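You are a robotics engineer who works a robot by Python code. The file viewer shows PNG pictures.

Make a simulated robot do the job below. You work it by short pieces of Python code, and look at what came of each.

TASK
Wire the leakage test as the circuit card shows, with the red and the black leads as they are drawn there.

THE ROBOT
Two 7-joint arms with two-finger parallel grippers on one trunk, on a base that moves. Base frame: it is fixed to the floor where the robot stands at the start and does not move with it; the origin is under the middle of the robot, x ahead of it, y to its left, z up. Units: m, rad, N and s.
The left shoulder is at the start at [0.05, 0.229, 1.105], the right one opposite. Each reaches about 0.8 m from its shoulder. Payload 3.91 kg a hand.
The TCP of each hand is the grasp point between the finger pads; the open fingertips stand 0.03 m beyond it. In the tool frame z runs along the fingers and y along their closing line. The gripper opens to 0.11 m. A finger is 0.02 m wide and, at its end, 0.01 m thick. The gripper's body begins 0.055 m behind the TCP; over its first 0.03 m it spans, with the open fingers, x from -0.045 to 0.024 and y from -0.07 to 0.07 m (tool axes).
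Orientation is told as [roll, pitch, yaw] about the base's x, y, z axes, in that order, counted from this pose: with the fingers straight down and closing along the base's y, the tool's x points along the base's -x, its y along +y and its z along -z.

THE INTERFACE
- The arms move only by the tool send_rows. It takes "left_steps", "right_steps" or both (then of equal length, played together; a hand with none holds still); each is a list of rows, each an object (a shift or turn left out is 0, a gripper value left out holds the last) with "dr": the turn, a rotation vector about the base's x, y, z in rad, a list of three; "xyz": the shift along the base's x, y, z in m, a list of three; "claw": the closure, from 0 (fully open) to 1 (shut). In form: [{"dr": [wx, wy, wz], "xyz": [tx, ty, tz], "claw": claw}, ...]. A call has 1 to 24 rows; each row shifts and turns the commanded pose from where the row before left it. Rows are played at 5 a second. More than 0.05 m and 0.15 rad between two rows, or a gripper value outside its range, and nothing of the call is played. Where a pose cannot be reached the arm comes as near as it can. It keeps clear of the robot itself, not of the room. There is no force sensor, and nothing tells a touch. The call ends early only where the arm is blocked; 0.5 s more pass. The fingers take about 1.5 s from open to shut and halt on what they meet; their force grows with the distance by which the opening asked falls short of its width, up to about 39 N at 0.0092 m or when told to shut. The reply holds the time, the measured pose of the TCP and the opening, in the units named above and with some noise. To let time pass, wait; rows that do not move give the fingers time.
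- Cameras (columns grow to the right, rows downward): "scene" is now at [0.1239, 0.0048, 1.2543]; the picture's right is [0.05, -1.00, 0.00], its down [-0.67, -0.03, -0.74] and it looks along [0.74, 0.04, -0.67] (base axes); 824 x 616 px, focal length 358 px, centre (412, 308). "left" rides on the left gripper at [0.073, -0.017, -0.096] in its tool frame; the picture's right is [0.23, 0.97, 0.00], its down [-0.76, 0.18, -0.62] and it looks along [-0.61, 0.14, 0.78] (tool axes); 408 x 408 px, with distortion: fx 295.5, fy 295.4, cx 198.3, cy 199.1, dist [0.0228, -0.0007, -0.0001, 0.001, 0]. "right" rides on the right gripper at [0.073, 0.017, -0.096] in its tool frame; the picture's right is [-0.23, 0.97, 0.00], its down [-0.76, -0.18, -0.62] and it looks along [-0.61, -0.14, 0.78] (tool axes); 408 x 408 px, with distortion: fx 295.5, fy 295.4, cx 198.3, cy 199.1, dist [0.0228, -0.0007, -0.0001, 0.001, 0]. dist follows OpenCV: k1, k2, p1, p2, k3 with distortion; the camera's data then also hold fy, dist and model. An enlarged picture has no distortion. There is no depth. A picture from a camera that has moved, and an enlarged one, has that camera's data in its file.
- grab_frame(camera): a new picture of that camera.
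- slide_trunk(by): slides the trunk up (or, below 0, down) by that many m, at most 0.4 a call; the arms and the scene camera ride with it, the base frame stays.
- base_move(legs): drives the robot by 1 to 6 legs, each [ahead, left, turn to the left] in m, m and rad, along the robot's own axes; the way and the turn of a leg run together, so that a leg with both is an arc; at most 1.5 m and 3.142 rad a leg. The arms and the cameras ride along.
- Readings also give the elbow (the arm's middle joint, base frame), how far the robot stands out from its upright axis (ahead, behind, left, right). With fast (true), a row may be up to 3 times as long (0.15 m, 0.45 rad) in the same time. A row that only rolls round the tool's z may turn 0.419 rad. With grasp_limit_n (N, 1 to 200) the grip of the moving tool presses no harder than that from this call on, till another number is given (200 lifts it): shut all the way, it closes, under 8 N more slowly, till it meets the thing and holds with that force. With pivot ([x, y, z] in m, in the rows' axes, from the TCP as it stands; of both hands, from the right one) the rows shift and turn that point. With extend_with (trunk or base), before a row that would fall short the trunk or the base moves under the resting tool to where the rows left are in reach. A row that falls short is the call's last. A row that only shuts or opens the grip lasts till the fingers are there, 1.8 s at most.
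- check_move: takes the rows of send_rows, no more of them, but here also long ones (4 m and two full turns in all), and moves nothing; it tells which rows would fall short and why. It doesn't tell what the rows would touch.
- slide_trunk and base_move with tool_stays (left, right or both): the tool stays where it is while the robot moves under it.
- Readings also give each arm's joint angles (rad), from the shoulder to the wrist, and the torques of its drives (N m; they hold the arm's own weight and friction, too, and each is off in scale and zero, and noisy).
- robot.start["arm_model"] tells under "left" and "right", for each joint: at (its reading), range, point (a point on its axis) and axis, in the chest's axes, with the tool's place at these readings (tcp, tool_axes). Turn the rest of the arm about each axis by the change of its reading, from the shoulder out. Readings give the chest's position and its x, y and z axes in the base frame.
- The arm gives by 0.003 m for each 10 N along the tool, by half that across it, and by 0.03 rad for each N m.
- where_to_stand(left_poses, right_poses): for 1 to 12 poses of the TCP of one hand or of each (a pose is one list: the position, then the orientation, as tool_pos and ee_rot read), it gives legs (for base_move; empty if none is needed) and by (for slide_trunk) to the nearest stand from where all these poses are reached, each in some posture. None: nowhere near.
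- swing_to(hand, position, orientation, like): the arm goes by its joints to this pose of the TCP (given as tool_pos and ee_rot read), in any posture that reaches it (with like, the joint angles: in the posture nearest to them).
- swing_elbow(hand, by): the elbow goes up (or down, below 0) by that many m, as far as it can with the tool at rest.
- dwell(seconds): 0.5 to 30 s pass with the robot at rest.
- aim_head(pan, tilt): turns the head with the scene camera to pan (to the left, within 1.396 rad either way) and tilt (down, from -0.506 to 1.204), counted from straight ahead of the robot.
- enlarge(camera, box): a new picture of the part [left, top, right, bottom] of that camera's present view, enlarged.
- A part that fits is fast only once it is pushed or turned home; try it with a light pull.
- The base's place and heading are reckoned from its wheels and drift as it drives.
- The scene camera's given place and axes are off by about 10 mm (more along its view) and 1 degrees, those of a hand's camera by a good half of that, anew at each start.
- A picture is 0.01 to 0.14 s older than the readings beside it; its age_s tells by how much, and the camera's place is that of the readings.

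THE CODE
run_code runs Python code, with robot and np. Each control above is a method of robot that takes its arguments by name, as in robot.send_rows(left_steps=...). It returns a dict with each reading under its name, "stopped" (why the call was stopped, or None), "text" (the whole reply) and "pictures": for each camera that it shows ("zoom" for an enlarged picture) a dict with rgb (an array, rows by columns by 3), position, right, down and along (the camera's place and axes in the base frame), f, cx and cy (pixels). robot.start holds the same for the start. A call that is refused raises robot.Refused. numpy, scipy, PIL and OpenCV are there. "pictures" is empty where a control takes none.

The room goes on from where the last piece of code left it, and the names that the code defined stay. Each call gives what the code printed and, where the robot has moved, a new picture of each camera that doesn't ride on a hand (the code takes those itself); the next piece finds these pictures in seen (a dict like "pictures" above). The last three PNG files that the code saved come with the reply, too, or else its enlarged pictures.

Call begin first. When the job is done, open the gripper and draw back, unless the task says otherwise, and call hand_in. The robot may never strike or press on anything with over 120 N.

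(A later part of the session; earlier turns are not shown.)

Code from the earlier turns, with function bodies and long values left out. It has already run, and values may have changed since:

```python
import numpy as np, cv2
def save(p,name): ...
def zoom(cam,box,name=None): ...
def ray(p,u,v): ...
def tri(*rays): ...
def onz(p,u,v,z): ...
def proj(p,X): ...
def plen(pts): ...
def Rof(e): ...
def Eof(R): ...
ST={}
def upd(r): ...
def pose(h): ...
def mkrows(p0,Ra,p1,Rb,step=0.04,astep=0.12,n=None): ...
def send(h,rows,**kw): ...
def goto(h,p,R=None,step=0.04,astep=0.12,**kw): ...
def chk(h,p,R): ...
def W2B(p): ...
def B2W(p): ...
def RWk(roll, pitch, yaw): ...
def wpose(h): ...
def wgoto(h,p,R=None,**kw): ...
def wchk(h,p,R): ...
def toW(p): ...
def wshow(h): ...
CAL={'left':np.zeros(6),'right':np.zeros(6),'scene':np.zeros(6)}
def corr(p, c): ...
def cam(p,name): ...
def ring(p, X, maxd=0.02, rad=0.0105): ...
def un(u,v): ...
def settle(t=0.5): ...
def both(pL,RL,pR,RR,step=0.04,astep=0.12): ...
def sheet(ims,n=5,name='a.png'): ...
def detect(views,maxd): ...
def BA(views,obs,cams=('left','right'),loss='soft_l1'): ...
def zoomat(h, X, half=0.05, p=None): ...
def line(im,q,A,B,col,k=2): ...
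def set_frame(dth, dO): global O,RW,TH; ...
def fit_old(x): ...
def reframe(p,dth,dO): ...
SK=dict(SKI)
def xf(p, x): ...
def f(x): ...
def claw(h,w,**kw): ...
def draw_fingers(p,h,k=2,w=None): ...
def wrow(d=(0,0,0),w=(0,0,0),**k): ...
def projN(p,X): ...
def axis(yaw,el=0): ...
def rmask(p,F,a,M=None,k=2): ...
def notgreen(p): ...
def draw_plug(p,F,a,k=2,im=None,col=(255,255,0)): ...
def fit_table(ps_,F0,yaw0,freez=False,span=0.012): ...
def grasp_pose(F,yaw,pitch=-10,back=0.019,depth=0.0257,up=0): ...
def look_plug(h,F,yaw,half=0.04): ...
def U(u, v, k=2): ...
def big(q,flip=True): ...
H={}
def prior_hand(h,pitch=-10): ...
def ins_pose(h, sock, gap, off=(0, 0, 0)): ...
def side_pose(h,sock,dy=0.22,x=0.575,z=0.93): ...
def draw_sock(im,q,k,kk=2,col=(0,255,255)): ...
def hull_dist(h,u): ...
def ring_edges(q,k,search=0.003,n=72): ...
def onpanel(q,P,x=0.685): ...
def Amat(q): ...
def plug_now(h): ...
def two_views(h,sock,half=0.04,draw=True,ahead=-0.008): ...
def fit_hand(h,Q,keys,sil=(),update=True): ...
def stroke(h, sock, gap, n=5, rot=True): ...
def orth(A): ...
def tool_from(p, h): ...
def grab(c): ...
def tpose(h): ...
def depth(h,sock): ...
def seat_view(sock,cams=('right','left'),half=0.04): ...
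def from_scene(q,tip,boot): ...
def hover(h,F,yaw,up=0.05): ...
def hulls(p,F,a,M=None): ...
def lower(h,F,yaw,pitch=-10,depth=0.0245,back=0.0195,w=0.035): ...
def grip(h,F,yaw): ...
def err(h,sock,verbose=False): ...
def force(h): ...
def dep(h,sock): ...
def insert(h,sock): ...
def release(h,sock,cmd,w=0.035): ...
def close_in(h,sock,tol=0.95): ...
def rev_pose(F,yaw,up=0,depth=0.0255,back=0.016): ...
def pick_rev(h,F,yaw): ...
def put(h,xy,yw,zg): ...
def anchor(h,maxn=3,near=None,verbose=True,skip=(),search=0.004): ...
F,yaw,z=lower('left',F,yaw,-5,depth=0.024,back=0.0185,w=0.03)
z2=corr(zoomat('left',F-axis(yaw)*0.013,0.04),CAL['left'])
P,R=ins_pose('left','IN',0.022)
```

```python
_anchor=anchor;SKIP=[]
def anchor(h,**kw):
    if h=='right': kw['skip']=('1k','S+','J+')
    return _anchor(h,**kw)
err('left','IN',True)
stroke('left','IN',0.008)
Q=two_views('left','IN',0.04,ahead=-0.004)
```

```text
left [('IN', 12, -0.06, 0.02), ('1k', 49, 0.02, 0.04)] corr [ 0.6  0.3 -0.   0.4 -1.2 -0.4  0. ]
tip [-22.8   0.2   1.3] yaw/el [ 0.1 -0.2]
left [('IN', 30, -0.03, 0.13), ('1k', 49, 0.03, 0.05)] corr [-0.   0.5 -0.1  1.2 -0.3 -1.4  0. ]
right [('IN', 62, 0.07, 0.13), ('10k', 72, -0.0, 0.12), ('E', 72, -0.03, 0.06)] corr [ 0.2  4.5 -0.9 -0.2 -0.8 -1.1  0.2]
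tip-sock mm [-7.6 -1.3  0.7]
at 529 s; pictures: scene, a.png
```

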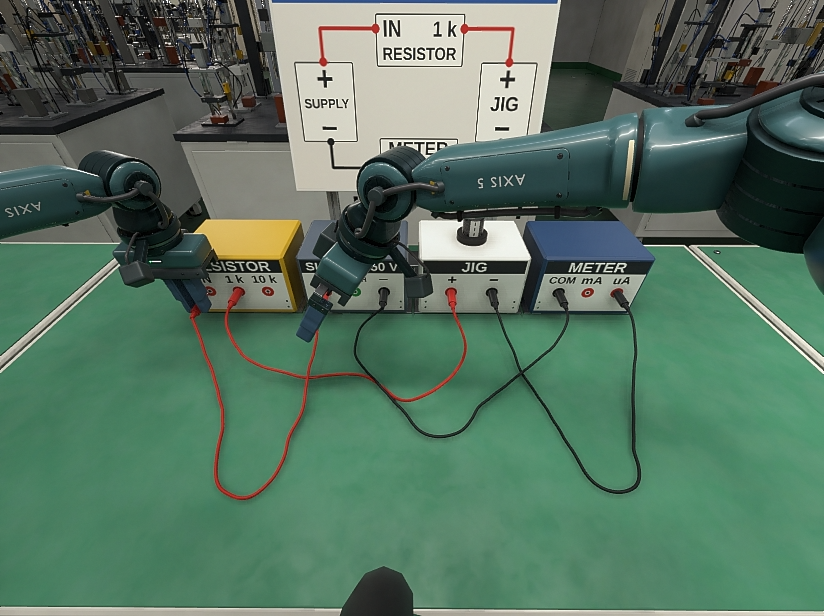

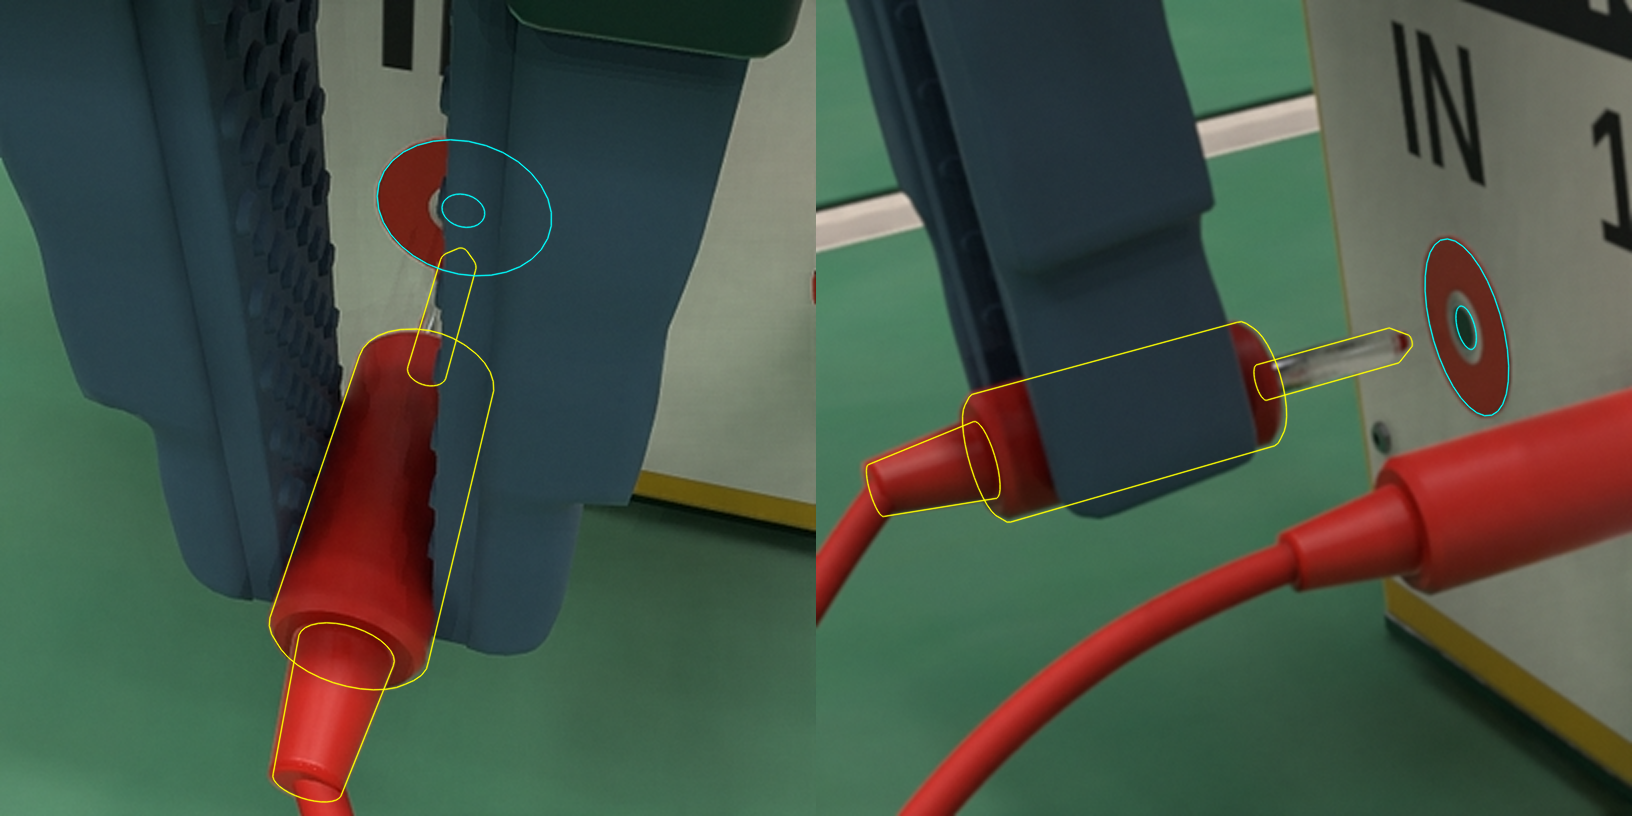

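```python
ok=False
if close_in('left','IN'):
    ok,cmd=insert('left','IN');print(ok)
Q=two_views('left','IN',0.03,ahead=0.0)
```

```text
tip [-2.5 -0.5 -0.9] yaw/el [0.1 0.4]
tip [-7.   0.7 -0. ] yaw/el [0.1 0.4]
tip [-2.7 -0.3 -1.2] yaw/el [0.2 0.5]
tip [-6.  -0.  -1.5] yaw/el [0.1 0.3]
tip [-2.7 -0.   0.8] yaw/el [0.1 0.4]
cmd 6.0 [ 5.  -0.3  0.1] N 2.6
cmd 11.0 [11.  -0.9 -1.2] N 3.5
cmd 15.0 [13.1 -0.8 -0.8] N 5.9
cmd 18.0 [14.6 -0.7 -0.9] N 10.6
cmd 20.5 [17.7 -0.8 -1.2] N 9.1
cmd 22.5 [18.6 -0.6 -0.4] N 9.1
cmd 24.0 [19.  -0.7 -0.7] N 12.6
cmd 25.5 [19.1 -0.8 -1. ] N 15.1
cmd 27.0 [19.6 -0.9 -1.5] N 17.6
True
left [('1k', 50, -0.01, 0.13)] corr [ 0.5  0.4  0.2  0.7 -1.8 -0.1 -0. ]
right [('10k', 72, -0.0, 0.07), ('E', 72, 0.03, 0.05)] corr [-0.3  2.3 -0.5  1.5  0.1 -1.5  0.2]
tip-sock mm [19.6 -0.9 -1.5]
at 547 s; pictures: scene, a.png
```

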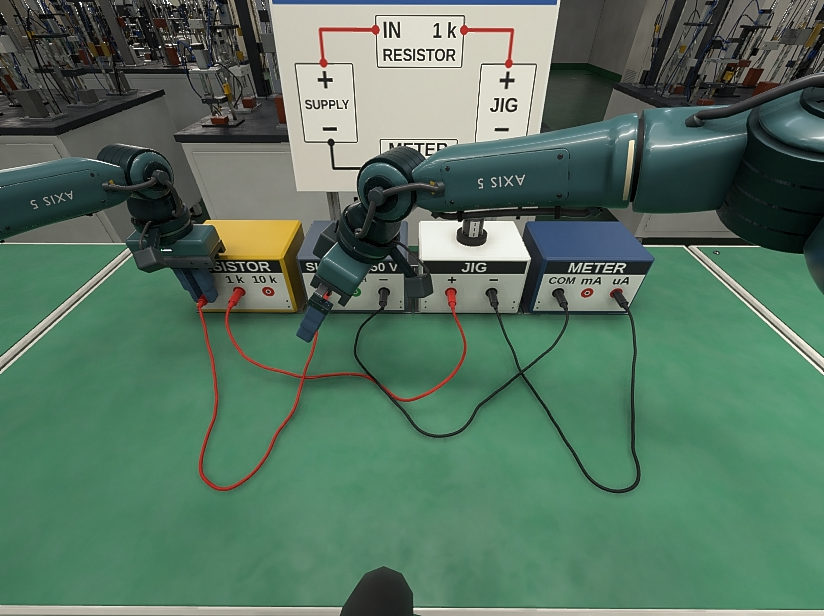

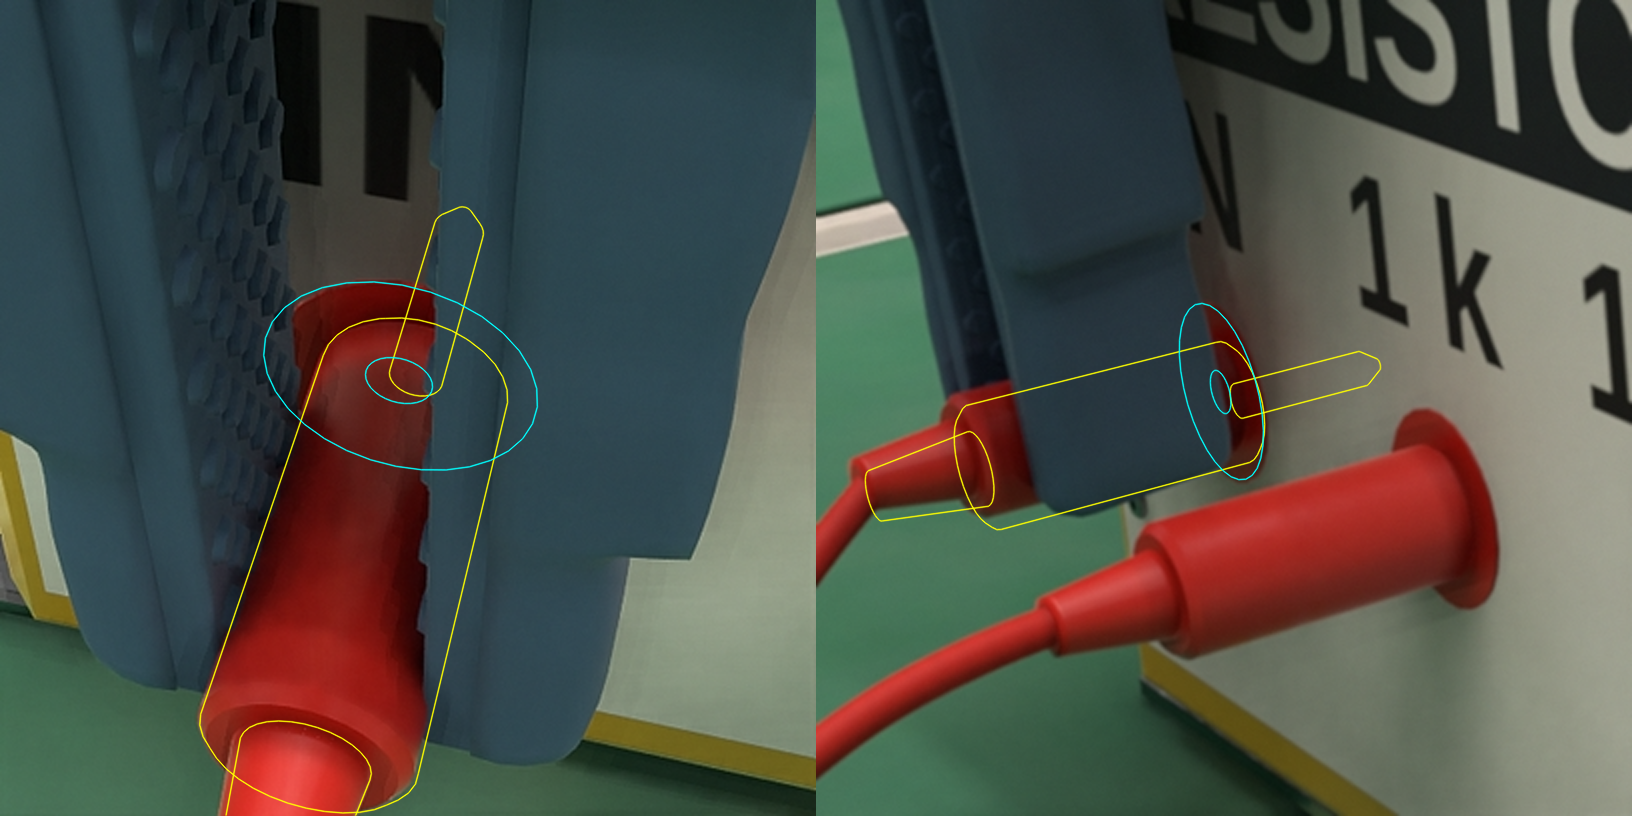

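```python
release('left','IN',25.3,w=0.03)
def anchor(h,**kw): return _anchor(h,**kw)
seat_view('IN',('left','right'),half=0.05)
```

```text
pull [19.3 -0.8 -0.9] 4.8 [ 0.31  0.45 -0.8   0.24  0.27  0.98  0.01]
back [18.7 -0.6 -0.4] 2.5
left [0.6243 0.3152 0.9662] [-0.06 -5.33  0.1 ] 0.0297
left [('IN', 50, 0.01, 0.09), ('1k', 27, 0.0, 0.19), ('10k', 72, 0.02, 0.07)] corr [-0.1  0.5 -2.8  0.5 -0.3 -1.3  0.1]
right [('IN', 46, 0.07, 0.13), ('1k', 58, 0.01, 0.21), ('10k', 72, -0.01, 0.08)] corr [-0.3  2.6 -0.8  0.5  0.3 -1.3  0.2]
at 553 s; pictures: scene, a.png
```

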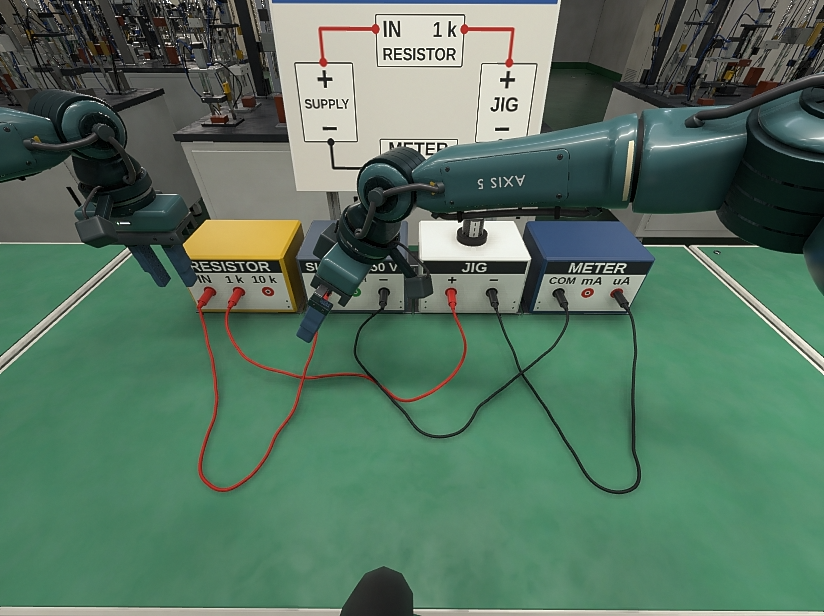

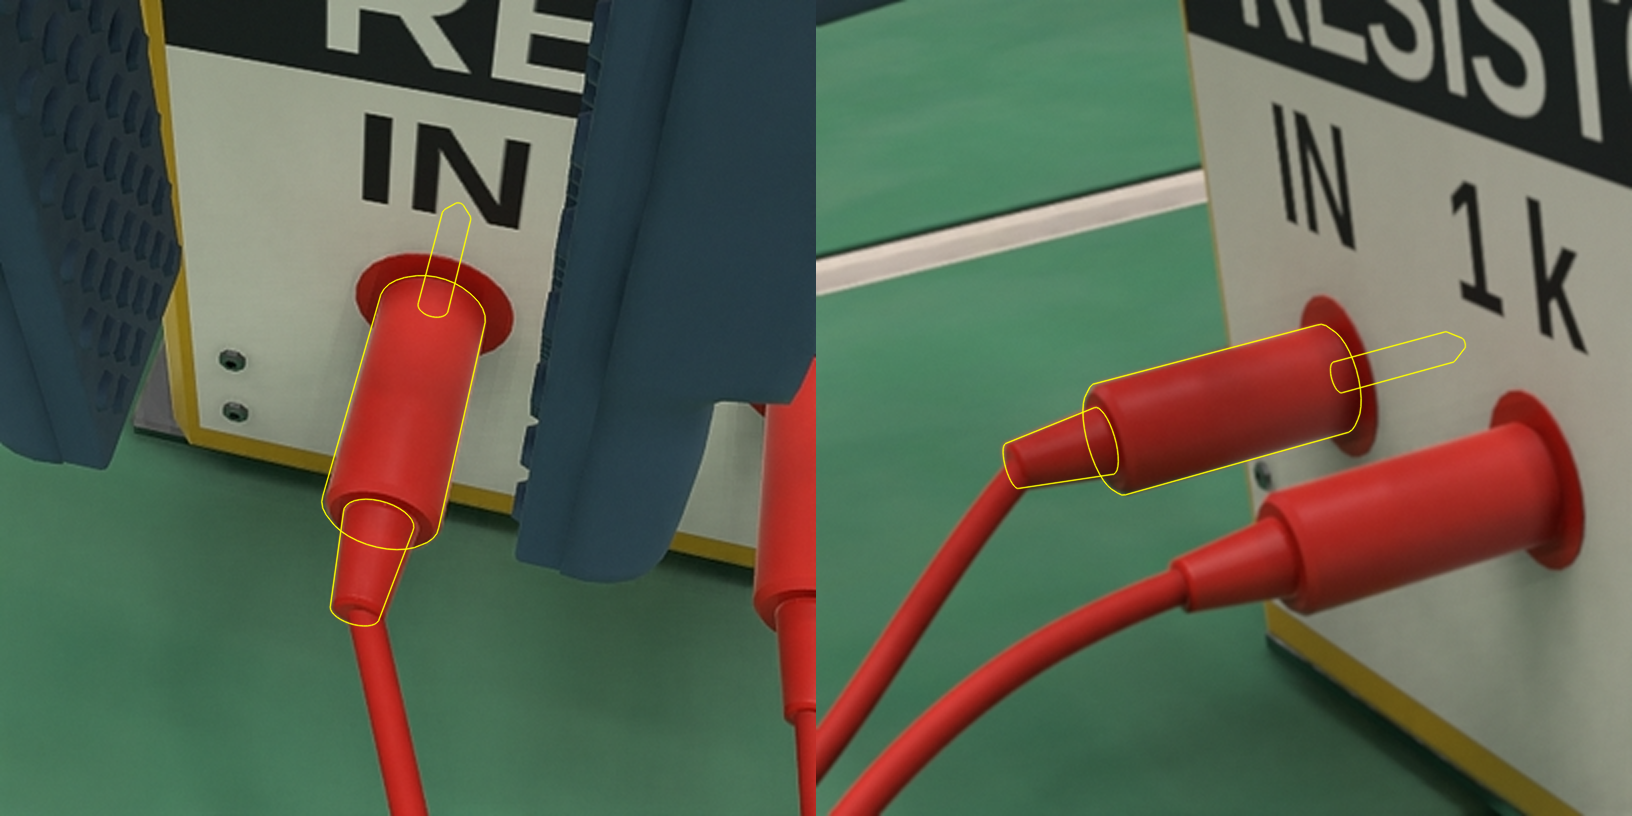

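```python
wgoto('left',[0.45,0.36,1.04],RWk(0,-5,0));claw('left',0.11)
settle(3)
ims=[]
for grp,y in((('IN','1k'),0.07),(('S+','S-'),-0.19),(('J+','J-'),-0.37),(('COM','uA'),-0.55)):
    r=wgoto('right',[0.55,y,0.965],RWk(0,-30,-287),step=0.03);settle()
    C,p=anchor('right',near=grp[1])
    for k in grp:
        q=corr(zoomat('right',SK[k]-[0.018,0,0],0.038,p),C)
        ims.append(draw_plug(q,SK[k],np.array([1.,0,0]),k=1)[::-1,::-1])
sheet(ims,4)
```

```text
right [('1k', 57, 0.01, 0.12), ('IN', 56, 0.03, 0.17), ('10k', 72, 0.0, 0.08)] corr [ 0.7  3.3 -0.4  0.9 -1.2 -1.7  0.2]
right [('S-', 54, -0.04, 0.14), ('E', 72, 0.03, 0.12), ('S+', 58, 0.05, 0.22)] corr [-0.8  4.6 -1.1  0.6  0.4 -2.   0.2]
right [('J-', 51, -0.03, 0.15), ('J+', 57, 0.04, 0.16), ('COM', 52, 0.03, 0.14)] corr [ 0.3  1.9 -1.5 -0.7 -0.3 -1.1  0.2]
right [('uA', 48, -0.05, 0.07), ('mA', 72, 0.04, 0.07), ('COM', 56, 0.03, 0.13)] corr [ 0.2  1.  -1.4 -0.8 -0.1 -2.8  0.1]
at 567 s; pictures: scene, a.png
```

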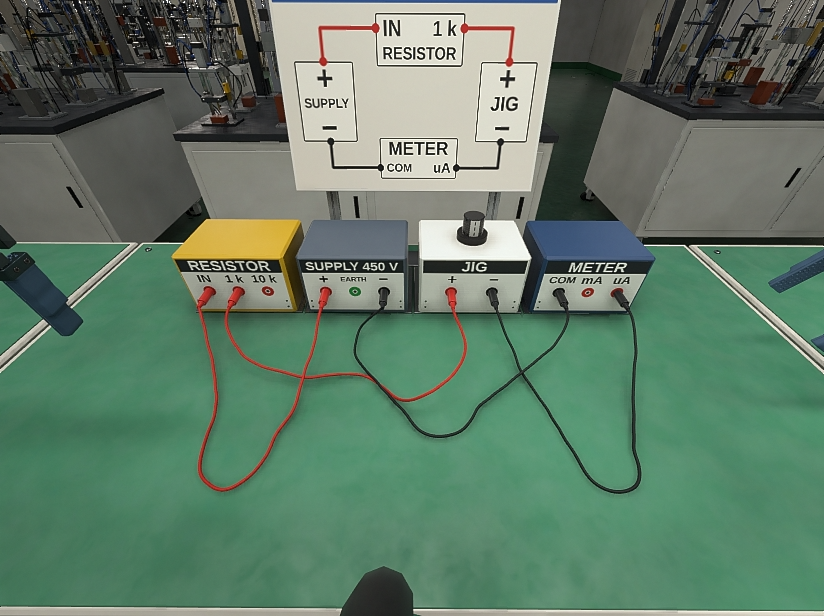

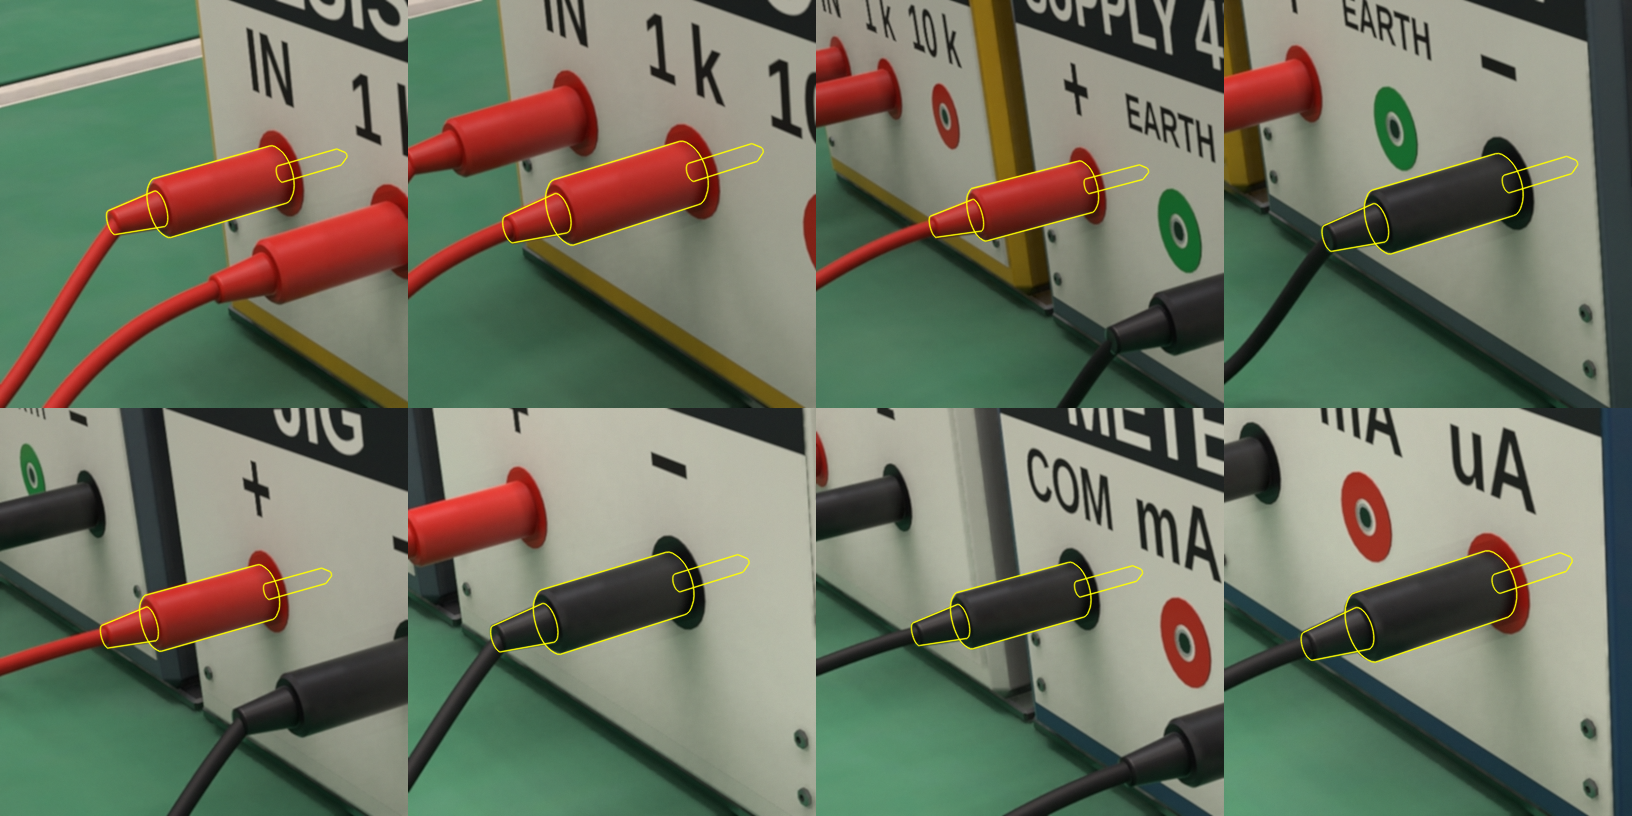

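```python
wgoto('right',[0.45,-0.42,1.05],RWk(0,-10,-220));settle(2)
wshow('left');wshow('right')
z=zoom('scene',[160,130,680,520],'a.png')
```

```text
left [0.4489 0.3595 1.0406] [-0.11 -4.87  0.1 ] 0.1099
right [ 0.4525 -0.4191  1.0513] [  0.06 -10.14 139.73] 0.11
at 572 s; pictures: scene, a.png
```

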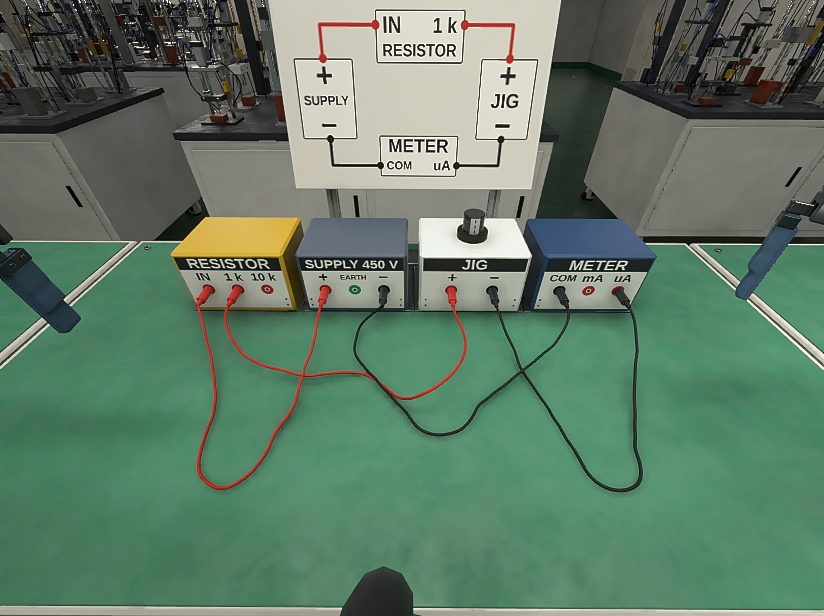

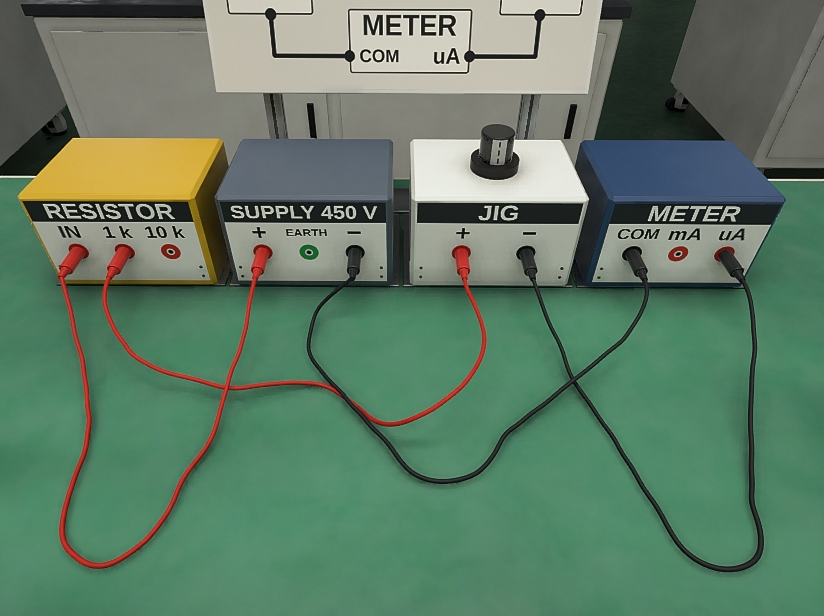

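Request:
hand_in()

```text
Handed in.
```

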